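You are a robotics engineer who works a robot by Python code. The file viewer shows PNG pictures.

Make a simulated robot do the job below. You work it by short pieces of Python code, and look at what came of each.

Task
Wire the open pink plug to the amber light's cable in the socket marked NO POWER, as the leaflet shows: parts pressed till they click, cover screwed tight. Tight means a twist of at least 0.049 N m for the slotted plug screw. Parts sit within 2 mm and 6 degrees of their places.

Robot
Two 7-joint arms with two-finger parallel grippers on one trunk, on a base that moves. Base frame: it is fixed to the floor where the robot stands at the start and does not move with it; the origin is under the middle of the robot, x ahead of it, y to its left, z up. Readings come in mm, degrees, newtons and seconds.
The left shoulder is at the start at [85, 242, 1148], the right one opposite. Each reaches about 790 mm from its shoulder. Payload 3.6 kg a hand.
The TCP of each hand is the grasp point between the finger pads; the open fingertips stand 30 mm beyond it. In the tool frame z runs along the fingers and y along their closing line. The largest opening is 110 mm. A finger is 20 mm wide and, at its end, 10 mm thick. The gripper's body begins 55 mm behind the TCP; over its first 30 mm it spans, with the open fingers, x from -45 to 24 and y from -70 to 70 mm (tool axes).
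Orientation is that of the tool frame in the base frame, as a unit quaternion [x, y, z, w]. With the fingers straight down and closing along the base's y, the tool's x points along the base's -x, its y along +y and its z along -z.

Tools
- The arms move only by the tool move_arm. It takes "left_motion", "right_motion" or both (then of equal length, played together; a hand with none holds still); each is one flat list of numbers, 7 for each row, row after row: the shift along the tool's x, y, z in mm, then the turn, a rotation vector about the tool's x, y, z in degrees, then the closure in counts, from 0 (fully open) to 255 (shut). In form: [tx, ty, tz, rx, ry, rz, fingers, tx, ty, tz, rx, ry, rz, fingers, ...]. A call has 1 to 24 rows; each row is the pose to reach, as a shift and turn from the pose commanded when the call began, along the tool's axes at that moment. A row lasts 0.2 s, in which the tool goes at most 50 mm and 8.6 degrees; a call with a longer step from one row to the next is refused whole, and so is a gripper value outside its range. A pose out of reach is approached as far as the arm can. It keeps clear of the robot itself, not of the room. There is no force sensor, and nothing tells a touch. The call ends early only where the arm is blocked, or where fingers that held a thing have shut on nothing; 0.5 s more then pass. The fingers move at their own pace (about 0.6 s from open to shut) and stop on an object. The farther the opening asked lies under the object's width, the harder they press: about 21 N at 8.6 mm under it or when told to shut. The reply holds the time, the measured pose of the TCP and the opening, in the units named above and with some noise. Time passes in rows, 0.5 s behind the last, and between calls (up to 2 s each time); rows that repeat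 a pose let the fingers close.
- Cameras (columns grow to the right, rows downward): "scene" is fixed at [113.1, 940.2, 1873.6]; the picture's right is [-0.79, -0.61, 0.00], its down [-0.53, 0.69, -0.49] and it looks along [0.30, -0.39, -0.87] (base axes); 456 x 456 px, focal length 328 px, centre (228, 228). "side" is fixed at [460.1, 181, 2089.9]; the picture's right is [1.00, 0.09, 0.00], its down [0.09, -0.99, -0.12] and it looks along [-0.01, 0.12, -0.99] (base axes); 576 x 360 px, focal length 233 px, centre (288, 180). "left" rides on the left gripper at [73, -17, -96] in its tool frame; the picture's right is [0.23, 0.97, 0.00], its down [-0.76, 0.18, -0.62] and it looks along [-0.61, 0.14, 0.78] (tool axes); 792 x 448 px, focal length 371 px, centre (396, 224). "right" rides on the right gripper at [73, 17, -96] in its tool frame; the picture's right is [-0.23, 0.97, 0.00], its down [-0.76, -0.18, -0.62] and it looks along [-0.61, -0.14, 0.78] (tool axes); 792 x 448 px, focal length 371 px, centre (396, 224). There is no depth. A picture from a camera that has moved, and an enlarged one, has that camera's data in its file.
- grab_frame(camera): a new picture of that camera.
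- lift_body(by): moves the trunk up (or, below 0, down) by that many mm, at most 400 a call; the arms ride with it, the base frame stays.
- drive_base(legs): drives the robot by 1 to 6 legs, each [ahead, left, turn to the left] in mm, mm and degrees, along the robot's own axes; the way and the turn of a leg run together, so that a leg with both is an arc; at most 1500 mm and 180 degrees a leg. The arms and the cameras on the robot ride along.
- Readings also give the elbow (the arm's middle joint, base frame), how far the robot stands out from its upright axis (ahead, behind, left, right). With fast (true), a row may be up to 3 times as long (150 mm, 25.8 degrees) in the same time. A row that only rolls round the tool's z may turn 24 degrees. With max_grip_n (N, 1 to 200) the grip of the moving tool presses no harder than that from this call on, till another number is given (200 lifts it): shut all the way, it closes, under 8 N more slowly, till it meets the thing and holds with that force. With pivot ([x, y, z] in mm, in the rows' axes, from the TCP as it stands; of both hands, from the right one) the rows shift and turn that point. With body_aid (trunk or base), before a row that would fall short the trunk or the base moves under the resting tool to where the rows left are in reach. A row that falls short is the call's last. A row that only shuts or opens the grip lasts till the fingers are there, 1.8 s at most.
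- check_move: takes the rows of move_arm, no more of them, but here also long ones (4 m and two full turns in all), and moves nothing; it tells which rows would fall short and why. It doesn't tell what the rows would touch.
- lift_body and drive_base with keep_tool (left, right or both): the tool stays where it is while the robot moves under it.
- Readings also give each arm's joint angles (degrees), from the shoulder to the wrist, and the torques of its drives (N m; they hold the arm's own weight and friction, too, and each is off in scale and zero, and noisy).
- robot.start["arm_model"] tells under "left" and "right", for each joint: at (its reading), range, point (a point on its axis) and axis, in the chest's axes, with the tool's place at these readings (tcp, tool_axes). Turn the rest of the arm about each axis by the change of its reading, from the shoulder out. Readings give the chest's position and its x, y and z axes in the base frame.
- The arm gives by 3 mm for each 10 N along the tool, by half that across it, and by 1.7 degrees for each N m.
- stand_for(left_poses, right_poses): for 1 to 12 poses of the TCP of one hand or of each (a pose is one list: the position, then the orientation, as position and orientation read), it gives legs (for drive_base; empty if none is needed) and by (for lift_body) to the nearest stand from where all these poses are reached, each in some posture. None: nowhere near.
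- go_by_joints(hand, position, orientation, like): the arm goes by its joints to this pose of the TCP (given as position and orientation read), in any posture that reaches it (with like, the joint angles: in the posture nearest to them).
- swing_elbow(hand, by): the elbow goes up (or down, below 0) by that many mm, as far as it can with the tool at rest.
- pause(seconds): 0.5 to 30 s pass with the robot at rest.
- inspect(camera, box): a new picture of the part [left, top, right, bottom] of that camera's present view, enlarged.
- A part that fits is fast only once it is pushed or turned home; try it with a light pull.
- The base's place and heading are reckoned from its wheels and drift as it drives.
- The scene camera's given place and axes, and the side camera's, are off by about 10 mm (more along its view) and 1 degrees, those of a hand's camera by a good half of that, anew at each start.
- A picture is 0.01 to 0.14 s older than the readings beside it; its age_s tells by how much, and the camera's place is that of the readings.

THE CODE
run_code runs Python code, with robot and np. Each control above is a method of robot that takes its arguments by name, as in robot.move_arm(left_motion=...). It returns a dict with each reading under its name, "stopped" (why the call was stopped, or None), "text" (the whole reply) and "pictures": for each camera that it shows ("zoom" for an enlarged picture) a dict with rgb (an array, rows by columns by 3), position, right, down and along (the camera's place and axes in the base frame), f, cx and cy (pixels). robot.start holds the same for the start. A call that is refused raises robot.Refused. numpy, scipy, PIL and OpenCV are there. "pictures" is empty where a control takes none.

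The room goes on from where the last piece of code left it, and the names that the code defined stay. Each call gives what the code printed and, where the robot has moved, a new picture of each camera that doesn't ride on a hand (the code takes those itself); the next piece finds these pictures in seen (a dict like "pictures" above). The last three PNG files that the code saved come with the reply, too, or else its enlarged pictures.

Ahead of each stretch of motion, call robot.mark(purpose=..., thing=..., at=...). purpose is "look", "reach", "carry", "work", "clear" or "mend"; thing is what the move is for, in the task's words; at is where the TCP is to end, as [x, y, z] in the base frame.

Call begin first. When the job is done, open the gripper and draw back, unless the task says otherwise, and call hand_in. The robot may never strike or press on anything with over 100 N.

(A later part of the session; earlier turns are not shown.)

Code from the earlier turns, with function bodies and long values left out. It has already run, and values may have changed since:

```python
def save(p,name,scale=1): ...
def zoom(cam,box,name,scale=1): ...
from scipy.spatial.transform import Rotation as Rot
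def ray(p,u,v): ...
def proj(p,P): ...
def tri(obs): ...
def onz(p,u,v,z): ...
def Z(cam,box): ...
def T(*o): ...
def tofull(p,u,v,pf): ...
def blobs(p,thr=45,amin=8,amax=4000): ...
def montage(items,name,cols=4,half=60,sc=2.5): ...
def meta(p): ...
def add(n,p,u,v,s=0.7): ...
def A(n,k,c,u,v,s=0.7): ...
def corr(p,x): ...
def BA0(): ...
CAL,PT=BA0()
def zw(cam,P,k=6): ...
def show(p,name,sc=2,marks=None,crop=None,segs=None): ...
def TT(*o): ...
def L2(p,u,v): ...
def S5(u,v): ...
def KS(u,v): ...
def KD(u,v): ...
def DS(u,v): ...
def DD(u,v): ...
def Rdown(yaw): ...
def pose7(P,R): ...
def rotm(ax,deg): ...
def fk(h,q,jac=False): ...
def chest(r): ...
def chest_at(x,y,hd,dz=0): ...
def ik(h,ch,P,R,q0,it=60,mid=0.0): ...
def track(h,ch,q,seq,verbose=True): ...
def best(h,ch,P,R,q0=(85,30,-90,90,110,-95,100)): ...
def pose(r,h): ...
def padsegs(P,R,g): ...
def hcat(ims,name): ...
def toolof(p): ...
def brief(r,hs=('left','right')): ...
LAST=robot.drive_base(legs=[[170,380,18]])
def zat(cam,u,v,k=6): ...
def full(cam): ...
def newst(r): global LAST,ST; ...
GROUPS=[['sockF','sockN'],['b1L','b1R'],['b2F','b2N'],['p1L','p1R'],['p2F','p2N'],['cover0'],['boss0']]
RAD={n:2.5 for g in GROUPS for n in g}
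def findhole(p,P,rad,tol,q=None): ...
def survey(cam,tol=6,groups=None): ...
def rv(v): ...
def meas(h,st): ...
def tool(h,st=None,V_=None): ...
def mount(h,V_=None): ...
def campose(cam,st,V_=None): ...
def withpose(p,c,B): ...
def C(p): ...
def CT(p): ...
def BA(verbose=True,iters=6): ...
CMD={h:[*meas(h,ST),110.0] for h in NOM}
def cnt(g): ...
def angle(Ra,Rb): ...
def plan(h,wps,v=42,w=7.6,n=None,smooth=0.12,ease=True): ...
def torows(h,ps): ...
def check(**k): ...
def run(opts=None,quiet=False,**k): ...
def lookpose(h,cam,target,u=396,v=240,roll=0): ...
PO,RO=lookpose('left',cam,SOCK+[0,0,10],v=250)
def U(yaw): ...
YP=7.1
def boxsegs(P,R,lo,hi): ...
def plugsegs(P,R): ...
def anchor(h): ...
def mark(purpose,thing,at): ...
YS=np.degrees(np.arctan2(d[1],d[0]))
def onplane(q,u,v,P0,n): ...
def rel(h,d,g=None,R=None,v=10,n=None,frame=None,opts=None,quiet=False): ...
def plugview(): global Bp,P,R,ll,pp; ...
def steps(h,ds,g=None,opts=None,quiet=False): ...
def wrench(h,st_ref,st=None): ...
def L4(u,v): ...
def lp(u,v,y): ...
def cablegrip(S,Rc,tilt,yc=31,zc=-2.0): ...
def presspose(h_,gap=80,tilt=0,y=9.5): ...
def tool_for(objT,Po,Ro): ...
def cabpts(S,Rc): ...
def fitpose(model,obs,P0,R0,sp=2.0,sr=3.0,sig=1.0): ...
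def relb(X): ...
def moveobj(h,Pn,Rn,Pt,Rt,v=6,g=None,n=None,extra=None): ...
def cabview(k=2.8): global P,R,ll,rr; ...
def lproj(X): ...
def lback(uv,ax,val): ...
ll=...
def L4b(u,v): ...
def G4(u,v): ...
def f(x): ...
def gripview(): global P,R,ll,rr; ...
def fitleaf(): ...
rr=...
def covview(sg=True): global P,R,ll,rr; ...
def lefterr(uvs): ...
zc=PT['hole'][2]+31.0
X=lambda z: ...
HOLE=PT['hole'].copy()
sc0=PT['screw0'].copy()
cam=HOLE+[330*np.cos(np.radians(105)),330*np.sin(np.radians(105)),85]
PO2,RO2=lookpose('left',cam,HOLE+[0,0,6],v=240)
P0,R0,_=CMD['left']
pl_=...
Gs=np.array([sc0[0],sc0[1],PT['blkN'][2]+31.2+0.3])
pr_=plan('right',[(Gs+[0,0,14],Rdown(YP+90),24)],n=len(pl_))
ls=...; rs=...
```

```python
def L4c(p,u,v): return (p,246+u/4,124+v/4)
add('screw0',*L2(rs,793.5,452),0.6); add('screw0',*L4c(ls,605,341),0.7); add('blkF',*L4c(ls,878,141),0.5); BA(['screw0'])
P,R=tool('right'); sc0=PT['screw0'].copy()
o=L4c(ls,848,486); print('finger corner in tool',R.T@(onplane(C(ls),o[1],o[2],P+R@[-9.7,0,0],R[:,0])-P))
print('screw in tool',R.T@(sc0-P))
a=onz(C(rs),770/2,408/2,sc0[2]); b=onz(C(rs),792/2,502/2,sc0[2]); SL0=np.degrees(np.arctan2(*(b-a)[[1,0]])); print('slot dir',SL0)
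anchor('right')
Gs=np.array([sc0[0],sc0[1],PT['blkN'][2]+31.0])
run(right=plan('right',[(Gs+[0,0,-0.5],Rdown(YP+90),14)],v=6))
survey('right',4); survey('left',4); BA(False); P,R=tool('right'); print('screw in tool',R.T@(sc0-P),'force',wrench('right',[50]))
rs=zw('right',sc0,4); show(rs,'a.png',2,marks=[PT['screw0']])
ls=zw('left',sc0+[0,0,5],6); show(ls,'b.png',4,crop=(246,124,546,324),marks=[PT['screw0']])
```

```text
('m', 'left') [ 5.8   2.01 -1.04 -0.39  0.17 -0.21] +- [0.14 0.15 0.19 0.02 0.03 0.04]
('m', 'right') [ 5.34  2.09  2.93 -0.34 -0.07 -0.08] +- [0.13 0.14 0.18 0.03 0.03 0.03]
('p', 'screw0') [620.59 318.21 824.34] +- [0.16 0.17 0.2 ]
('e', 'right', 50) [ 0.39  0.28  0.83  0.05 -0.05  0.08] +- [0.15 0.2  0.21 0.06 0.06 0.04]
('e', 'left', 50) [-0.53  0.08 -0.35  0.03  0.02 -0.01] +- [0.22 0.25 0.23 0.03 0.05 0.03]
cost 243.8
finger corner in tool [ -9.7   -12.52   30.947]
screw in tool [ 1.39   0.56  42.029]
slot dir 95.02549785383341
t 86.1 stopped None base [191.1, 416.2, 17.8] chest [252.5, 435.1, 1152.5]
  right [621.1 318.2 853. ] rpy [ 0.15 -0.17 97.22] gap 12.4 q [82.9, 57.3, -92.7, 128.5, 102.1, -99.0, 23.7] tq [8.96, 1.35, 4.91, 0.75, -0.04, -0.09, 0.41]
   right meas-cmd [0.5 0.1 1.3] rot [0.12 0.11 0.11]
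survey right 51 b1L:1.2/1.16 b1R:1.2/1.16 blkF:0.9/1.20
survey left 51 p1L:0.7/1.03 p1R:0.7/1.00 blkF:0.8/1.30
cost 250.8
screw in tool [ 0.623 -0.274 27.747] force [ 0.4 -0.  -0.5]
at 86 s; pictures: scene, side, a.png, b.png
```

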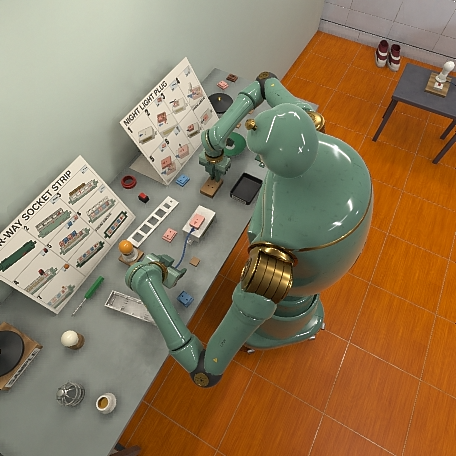

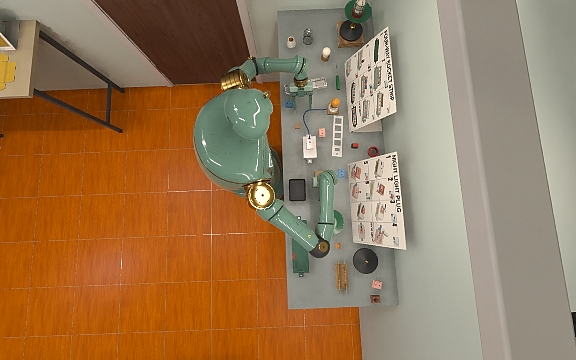

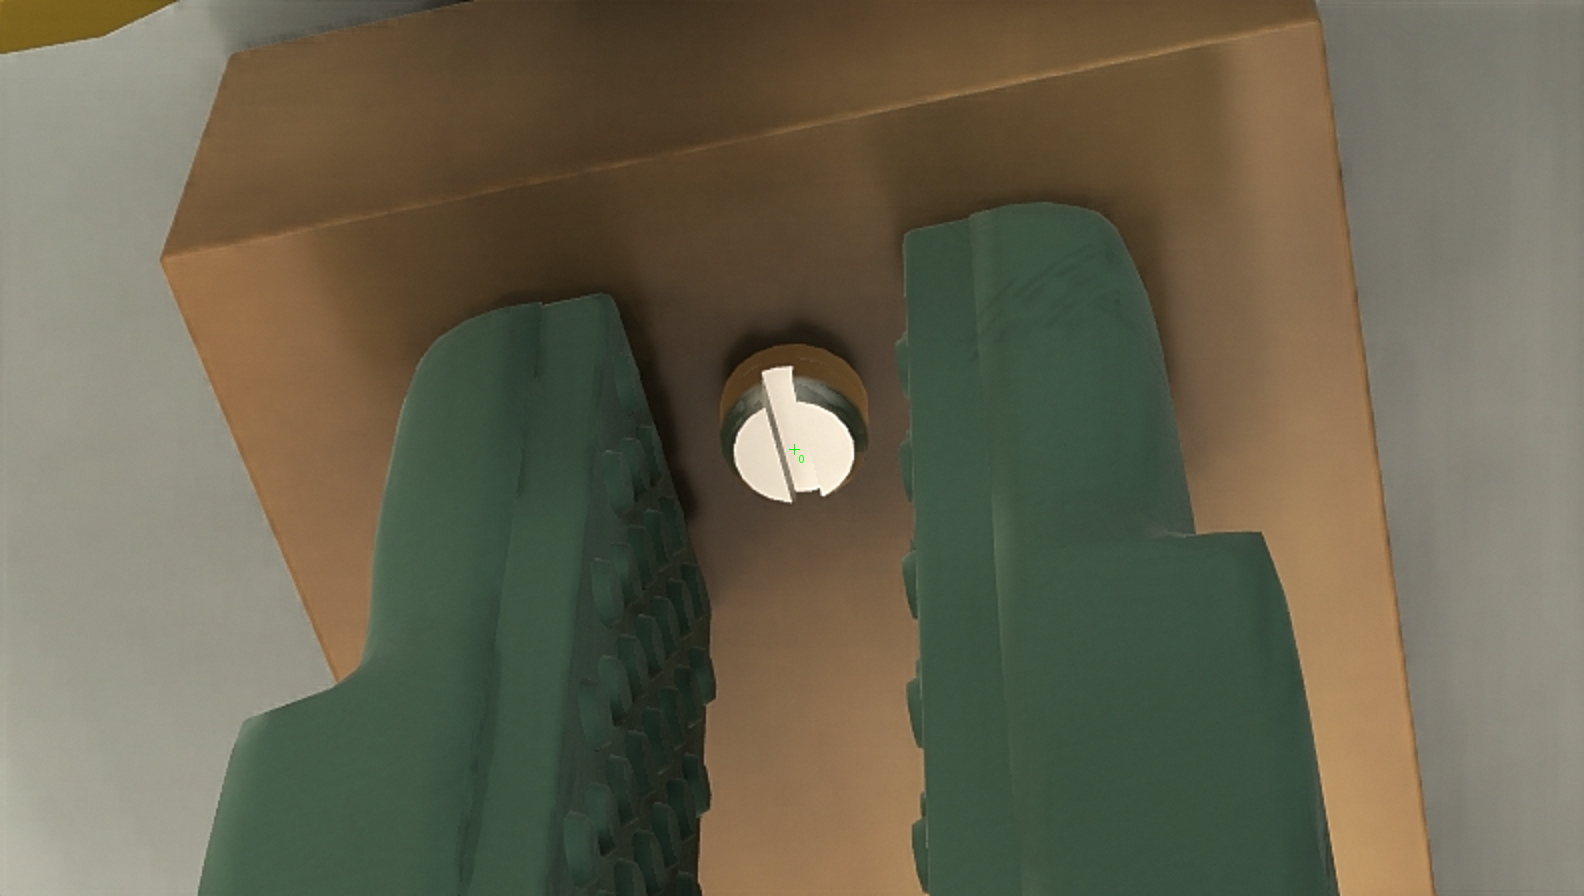

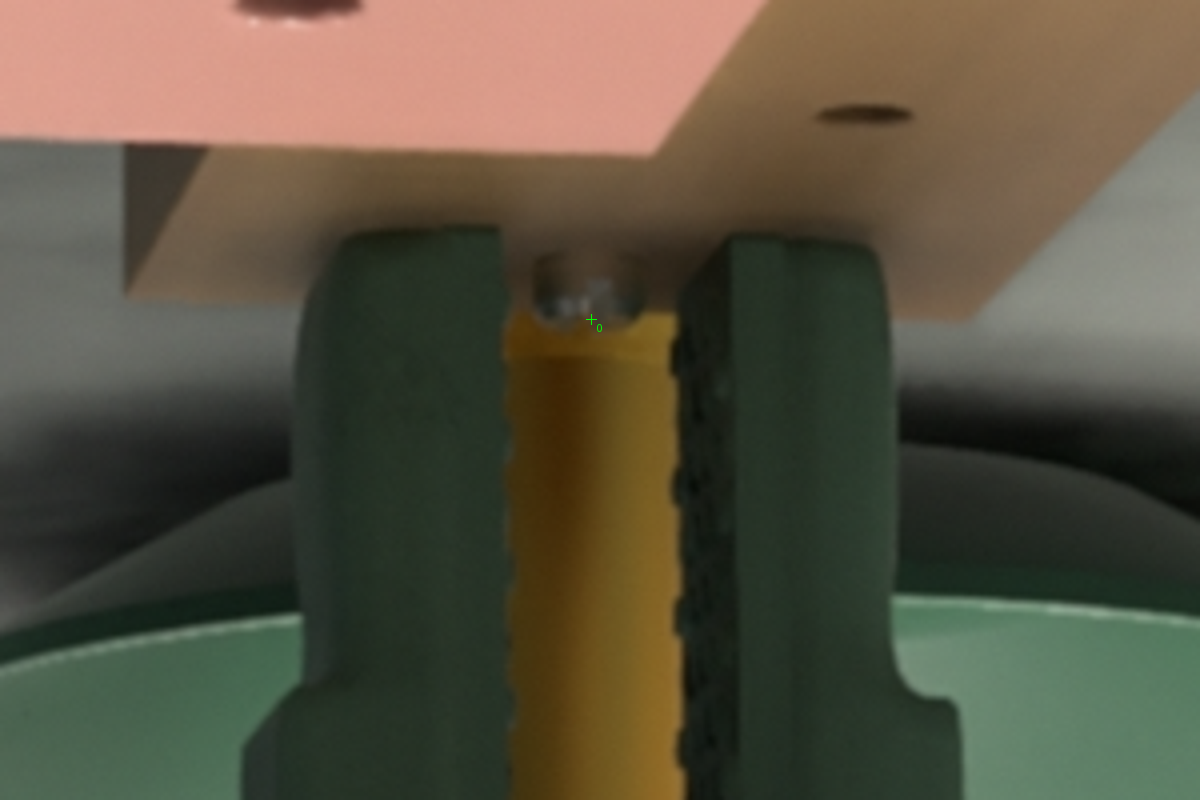

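```python
P0,R0,_=CMD['right']
run(right=[(P0,R0,0)])
HOLE=PT['hole'].copy()
if 5<LAST['right_finger_gap']<8:
    anchor('right'); P0=CMD['right'][0]
    Hs=HOLE+[0,0,31.4+26]
    ps=plan('right',[(P0+[0,0,24],R0,0,9),(P0+[-5,12,60],Rdown(110),0,25),((P0+Hs)/2*[1,1,0]+[0,0,928],Rdown(190),0),(Hs,Rdown(270),0)],w=8.3)
    if check(right=ps):
        mark('carry','slotted plug screw',HOLE+[0,0,35])
        run(right=ps)
survey('right',4); survey('left',4); BA(False)
def scrview():
    global P,R,rr,ll
    P,R=tool('right'); print('tool',relb(P)-relb(HOLE))
    rr=zw('right',(HOLE+P+R@[0,0,30])/2,4); show(rr,'a.png',2,marks=[HOLE])
    ll=zw('left',HOLE+[0,0,10],6); show(ll,'b.png',4,crop=(246,104,546,364),marks=[HOLE])
scrview()
```

```text
t 86.7 stopped None base [191.1, 416.2, 17.8] chest [252.6, 435.1, 1152.5]
  right [621.5 318.3 853. ] rpy [ 0.24 -0.1  97.06] gap 6.2 q [83.0, 57.3, -92.7, 128.4, 102.2, -99.0, 23.8] tq [8.36, 1.96, 5.38, 1.24, -0.03, -0.05, 0.37]
   right meas-cmd [0.8 0.2 1.4] rot [ 0.06  0.16 -0.  ]
check: 25 rows every row is in reach
t 92.6 stopped None base [191.1, 416.2, 17.8] chest [252.6, 435.1, 1152.7]
  right [544.6 523.6 915.2] rpy [  0.     0.16 -90.  ] gap 6.2 q [78.3, 13.9, -77.2, 115.2, 122.0, -132.9, -106.6] tq [11.49, -1.64, 5.46, 0.95, 0.06, -0.16, 0.31]
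   right meas-cmd [-1.9 -0.3 -2.2] rot [ 0.12 -0.02  0.01]
survey right 54 b1L:0.6/1.17 b1R:0.5/1.15 blkN:0.6/1.19 blkF:0.6/1.23 hole:1.0/0.91
survey left 54 p1L:0.5/1.03 p1R:0.5/1.00 blkF:0.7/1.05 hole:0.7/0.91
cost 259.2
tool [-1.27 -0.7  55.22]
at 93 s; pictures: scene, side, a.png, b.png
```

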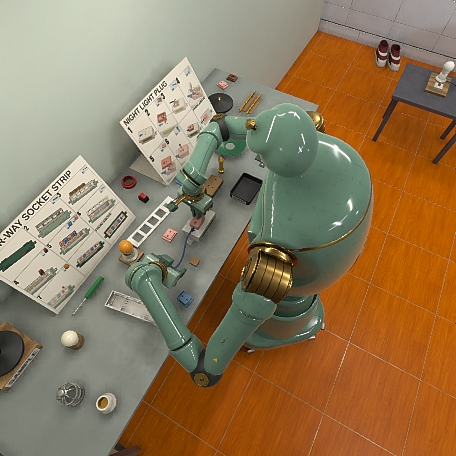

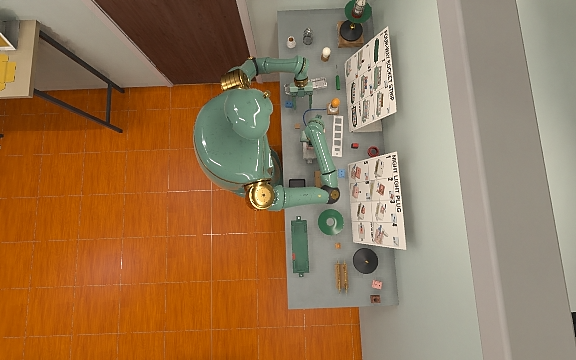

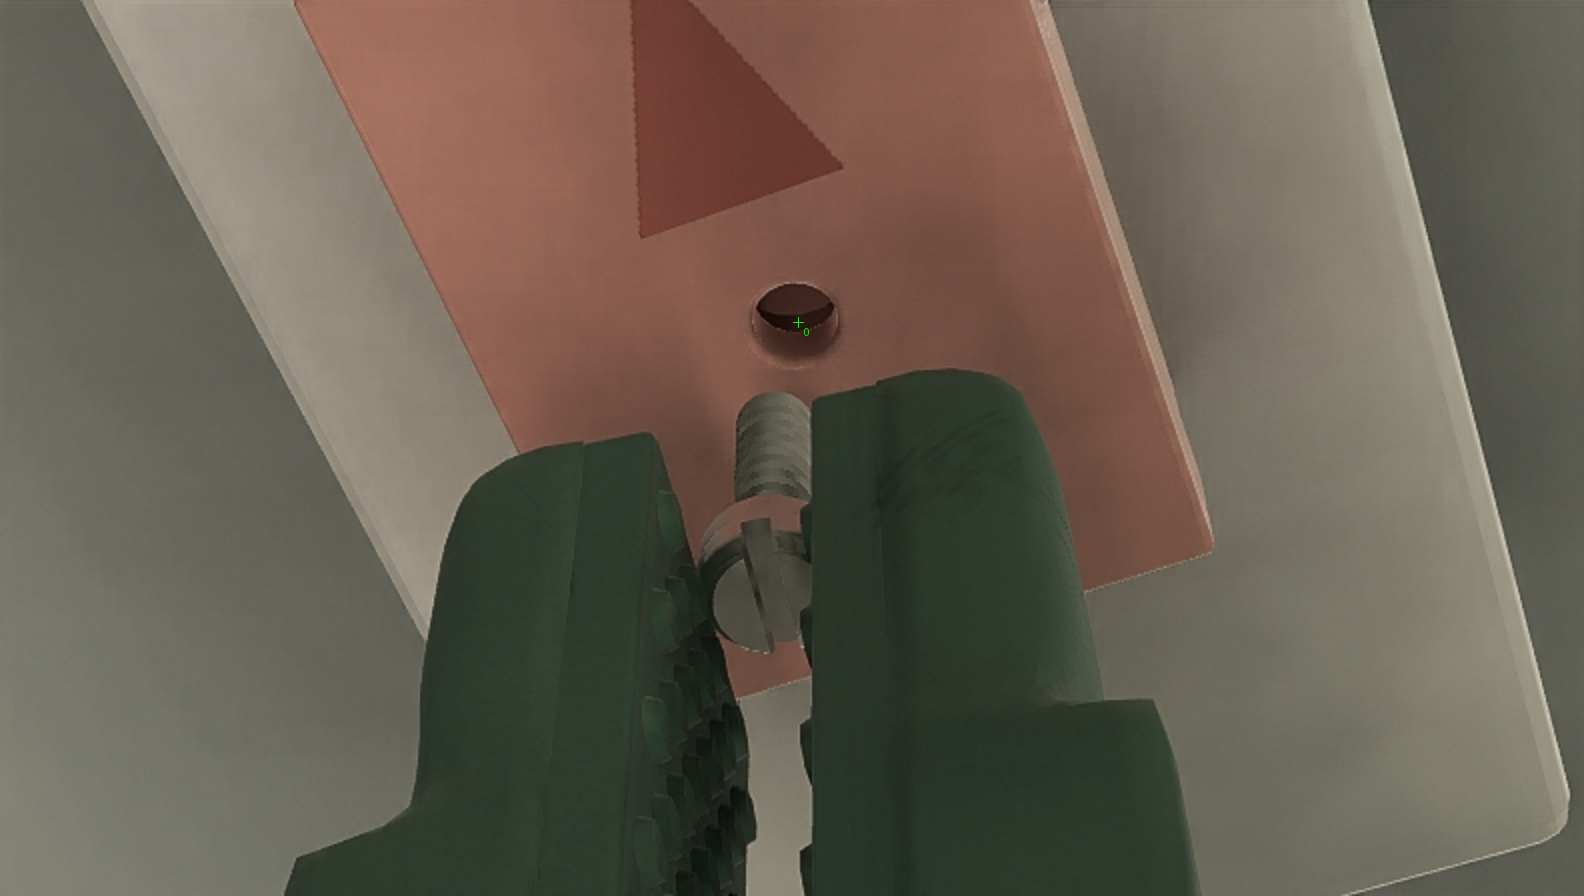

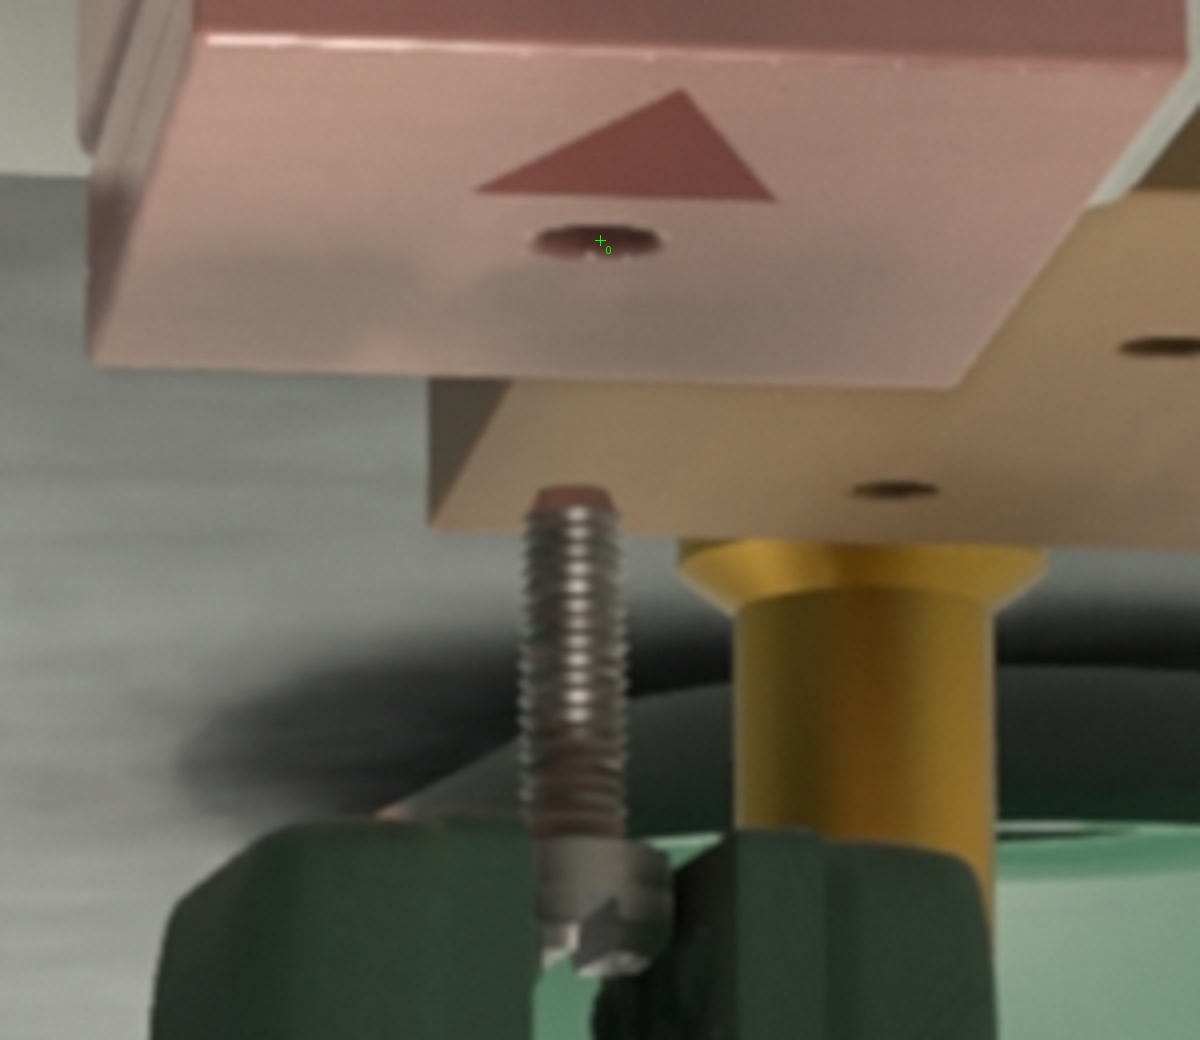

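```python
def L4d(u,v): return (ll,246+u/4,104+v/4)
hl=TT(L4d(597,243),L2(rr,796,325)); tp=TT(L4d(574,494),L2(rr,776,416)); hd=TT(L4d(572,958),L2(rr,768,606))
print('hole',relb(hl[0])-relb(HOLE),hl[1],'tip',relb(tp[0])-relb(hl[0]),tp[1],'head',relb(hd[0])-relb(hl[0]),hd[1])
print('in tool',R.T@(tp[0]-P),R.T@(hd[0]-P))
TIPT=R.T@(tp[0]-P)
off=relb(tp[0])-relb(hl[0]); anchor('right')
rel('right',[-off[0]*0.5,-off[1]*0.7,-off[2]+1.0],v=5)
survey('right',4); survey('left',4); BA(False); scrview(); print('tip',relb(P+R@TIPT)-relb(HOLE))
```

```text
hole [-0.15 -0.02  0.09] [0.02 0.02] tip [-0.99  0.31  9.97] [0.03 0.03] head [-1.24  0.18 27.81] [0.14 0.14]
in tool [ 0.856 -0.014 45.163] [ 0.76  -0.235 27.322]
t 93.6 stopped None base [191.1, 416.2, 17.8] chest [252.6, 435.3, 1152.7]
  right [544.3 521.3 906.2] rpy [ -0.     0.16 -90.08] gap 6.2 q [76.9, 14.1, -77.4, 115.1, 120.2, -132.7, -107.2] tq [11.09, -1.16, 5.71, 1.81, 0.02, 0.01, 0.4]
   right meas-cmd [-0.9 -0.8 -0.1] rot [ 0.12 -0.1  -0.1 ]
survey right 55 b1L:1.0/1.15 b1R:0.9/1.13 blkN:0.6/1.18 blkF:0.6/1.21
survey left 55 p1L:0.6/1.04 p1R:0.6/1.00 blkF:0.8/1.07
cost 264.4
tool [-1.64 -0.82 46.16]
tip [-1.49  0.13  1.  ]
at 94 s; pictures: scene, side, a.png, b.png
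```

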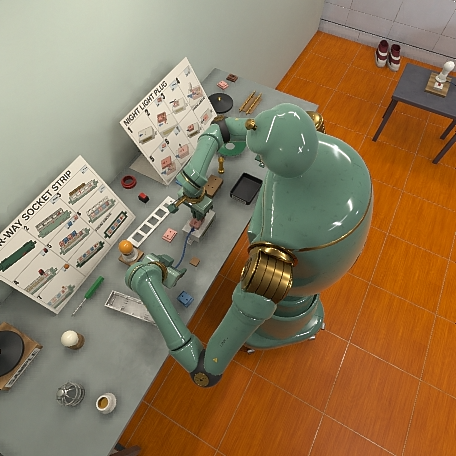

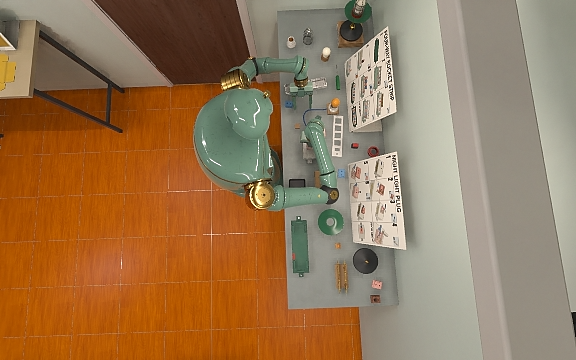

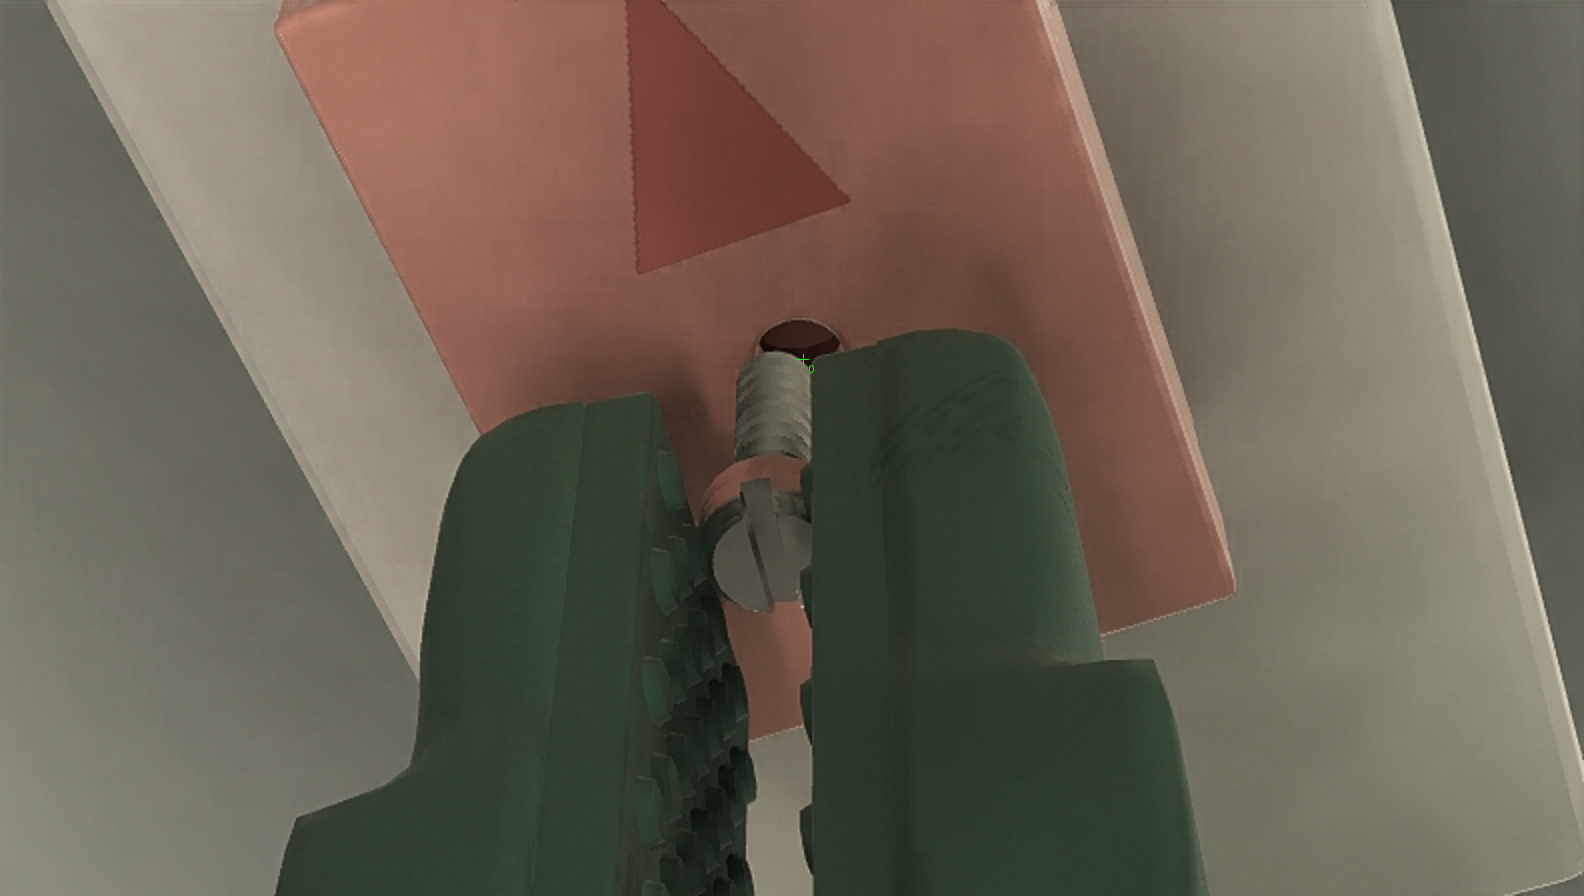

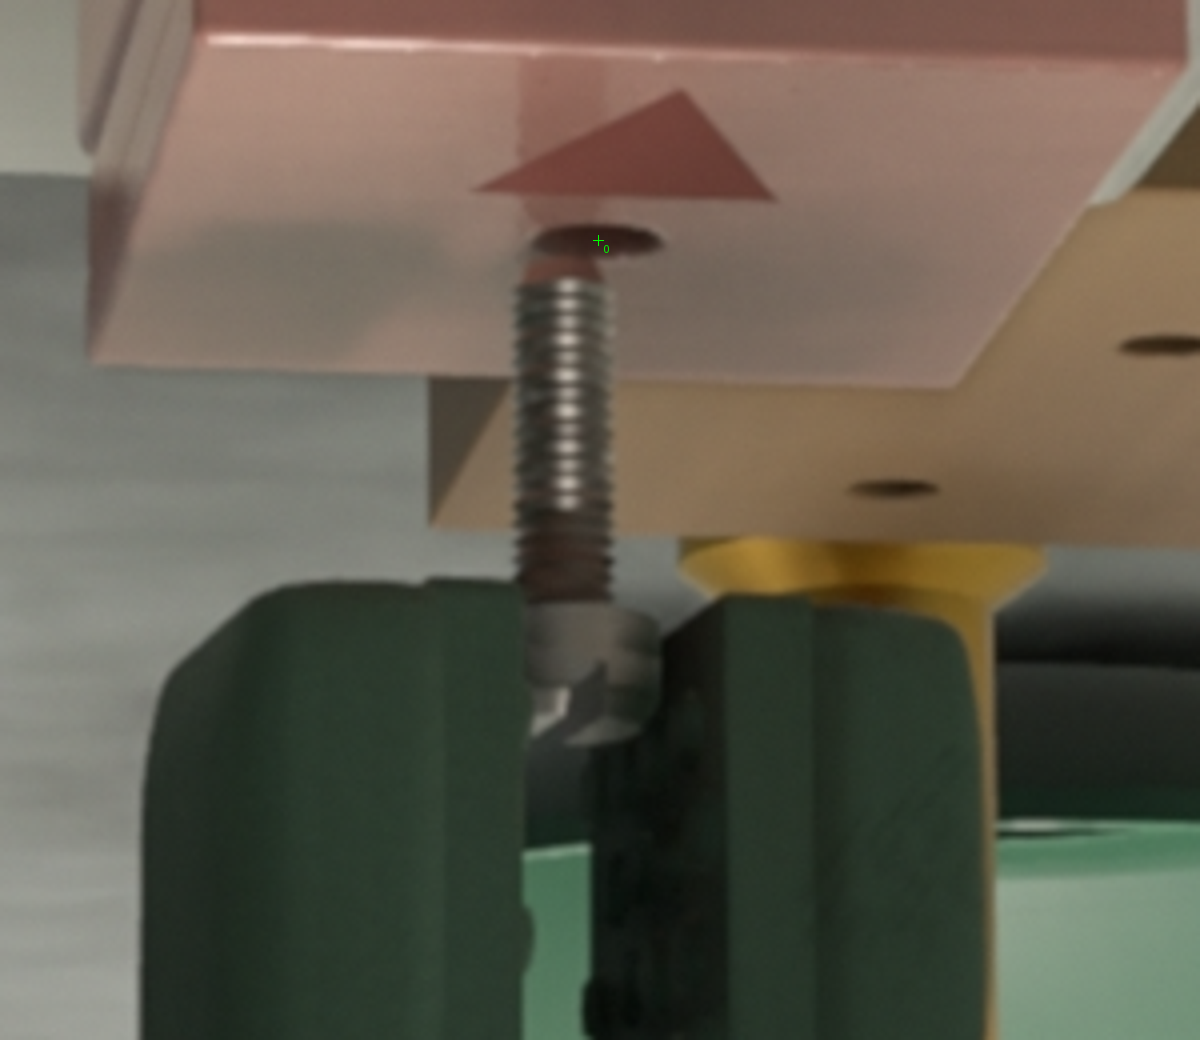

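```python
import inspect as _i
print(CMD['right'],CMD['left'])
scrview(); print(relb(P+R@TIPT)-relb(HOLE))
```

```text
[array([545.069, 522.411, 906.2  ]), array([[ 0.,  1.,  0.],
       [ 1., -0.,  0.],
       [ 0.,  0., -1.]]), np.float64(0.0)] [array([488.166, 723.94 , 911.688]), array([[ 0.018,  0.989,  0.149],
       [ 0.828,  0.069, -0.556],
       [-0.56 ,  0.133, -0.818]]), np.float64(70.0)]
tool [-1.64 -0.82 46.16]
[-1.49  0.13  1.  ]
at 94 s; pictures: a.png, b.png
```

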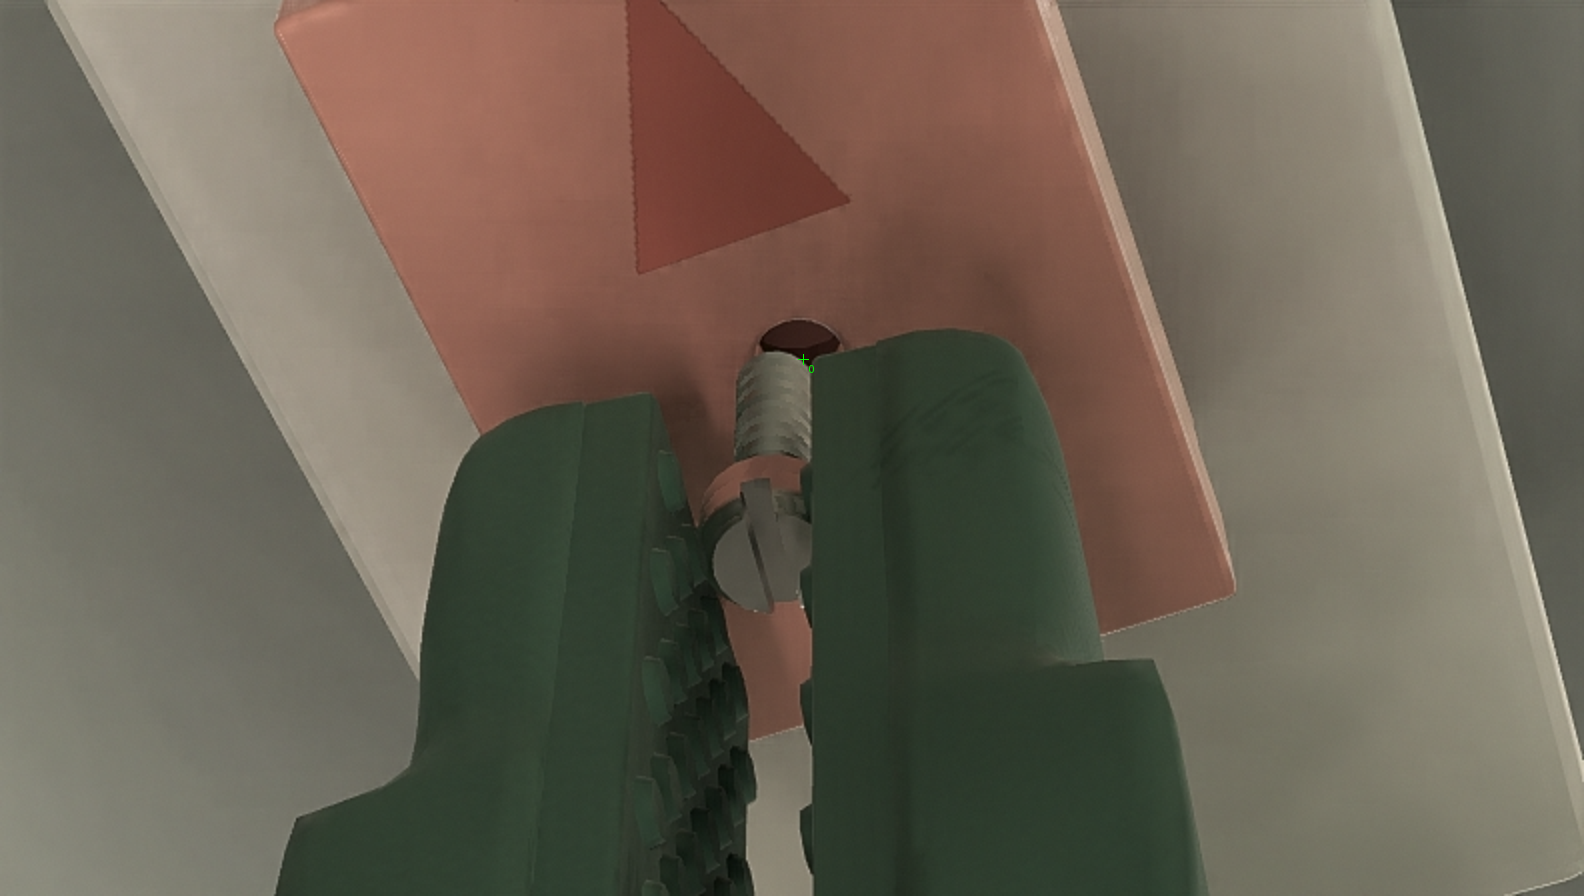

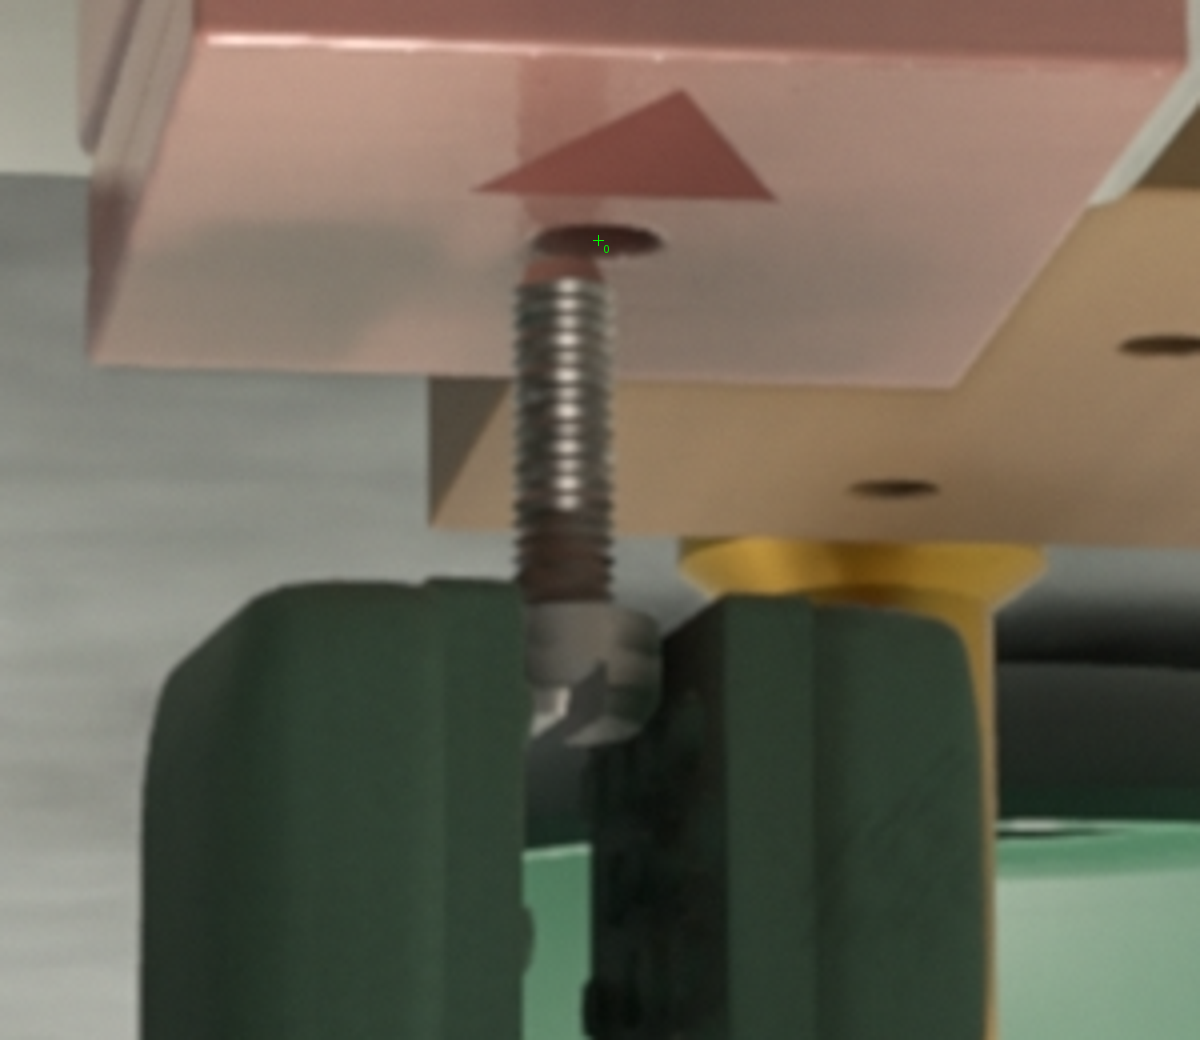

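```python
mark('carry','slotted plug screw',CMD['right'][0]+U(YS)@[1.3,0,-4])
steps('right',[(1.3,0,0),(1.3,0,-0.3),(1.3,0,-2),(1.3,0,-4)])
survey('right',4); survey('left',4); BA(False); scrview(); print(relb(P+R@TIPT)-relb(HOLE), wrench('right',[54,55]))
```

```text
t 94.7 stopped None base [191.1, 416.2, 17.8] chest [252.4, 435.2, 1152.7]
  right [547.3 522.8 902.6] rpy [ -0.     0.16 -90.08] gap 6.2 q [76.2, 14.2, -77.2, 114.5, 119.5, -132.7, -108.2] tq [10.96, -1.82, 6.14, 1.11, -0.29, -0.12, 0.36]
   right meas-cmd [ 0.3 -0.1  0.3] rot [ 0.12  0.03 -0.04]
survey right 56 b1L:0.1/1.16 b1R:0.1/1.15 blkN:0.1/1.17 blkF:0.1/1.22
survey left 56 p1L:0.6/1.04 p1R:0.6/1.01 blkF:0.9/1.05
cost 265.9
tool [ 0.82 -1.04 42.67]
[ 0.9  -0.1  -2.49] [ 0.9  2.5 -0.7]
at 95 s; pictures: scene, side, a.png, b.png
```

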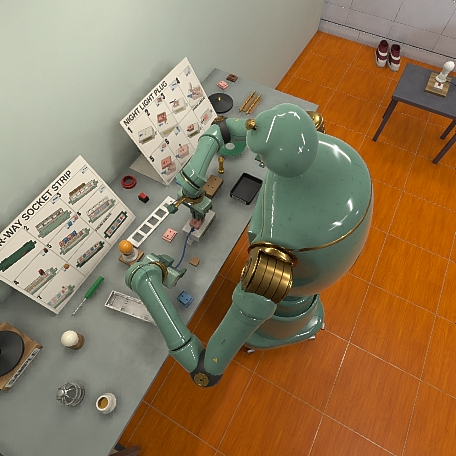

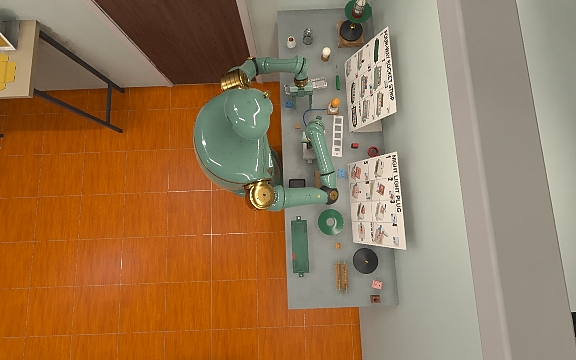

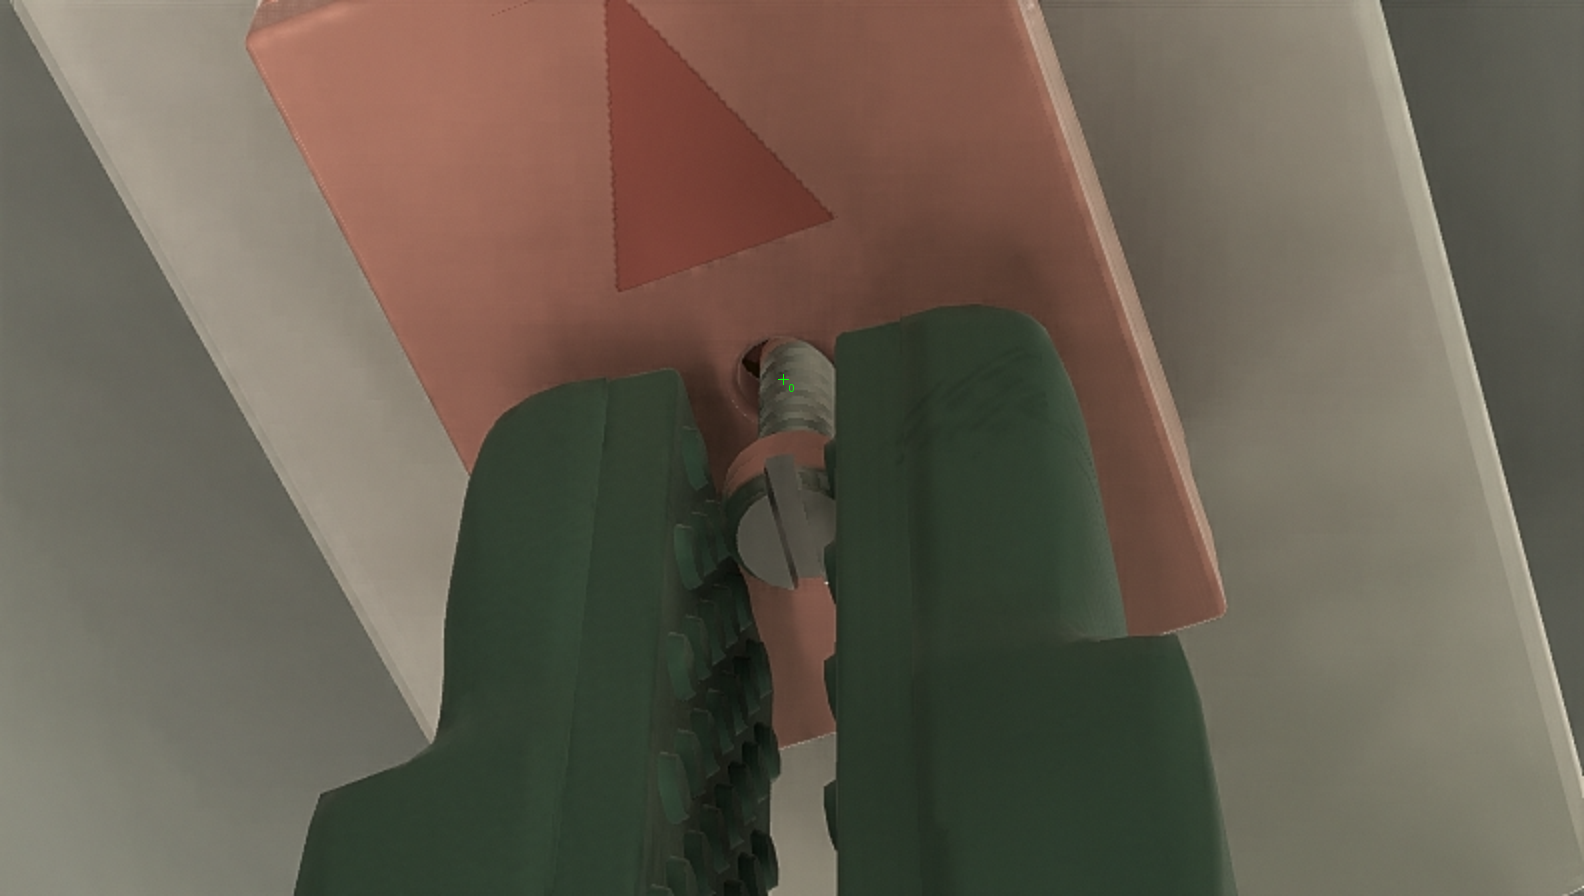

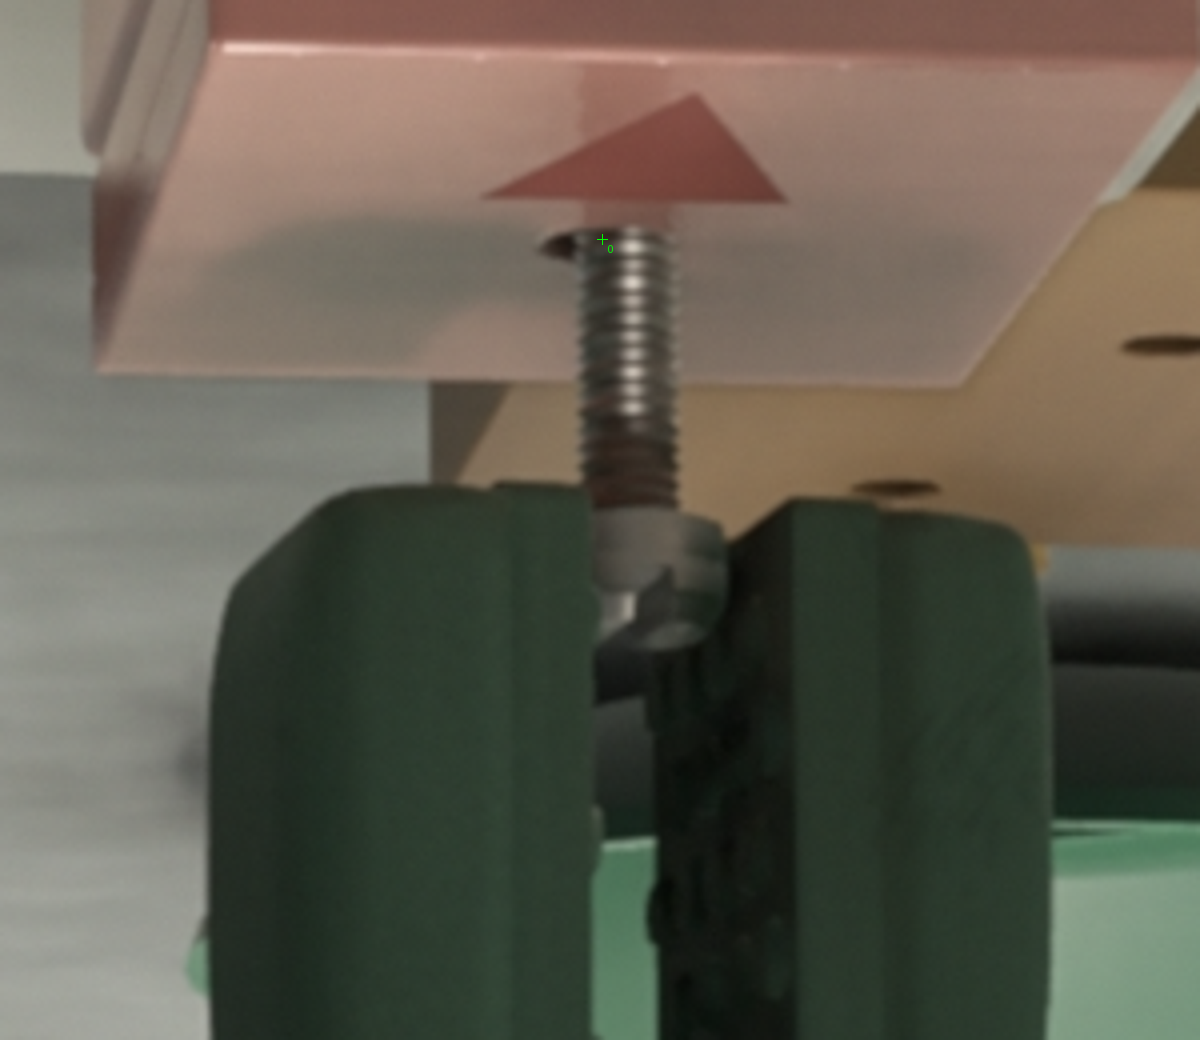

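```python
mark('carry','slotted plug screw',CMD['right'][0]+U(YS)@[-0.9,0.25,-5])
steps('right',[(-0.9,0.25,-0.5),(-0.9,0.25,-2.5),(-0.9,0.25,-5)])
survey('right',4); survey('left',4); BA(False); scrview(); print(relb(P+R@TIPT)-relb(HOLE), wrench('right',[54,55]))
```

```text
t 95.6 stopped None base [191.1, 416.2, 17.8] chest [252.6, 435.3, 1152.7]
  right [546.6 521.8 898.4] rpy [ -0.     0.16 -90.08] gap 6.2 q [75.4, 14.3, -77.4, 114.6, 118.5, -132.5, -108.4] tq [11.01, -0.89, 5.68, 1.76, -0.06, -0.02, 0.35]
   right meas-cmd [ 0.2 -1.3  0.5] rot [ 0.13 -0.   -0.07]
survey right 57 b1L:0.4/1.15 b1R:0.4/1.14 blkF:0.2/1.13
survey left 57 p1L:0.6/1.03 p1R:0.6/1.01 blkF:0.7/1.07
cost 267.8
tool [-0.23 -1.68 37.99]
[-0.13 -0.73 -7.17] [ 0.   0.2 -0.1]
at 96 s; pictures: scene, side, a.png, b.png
```

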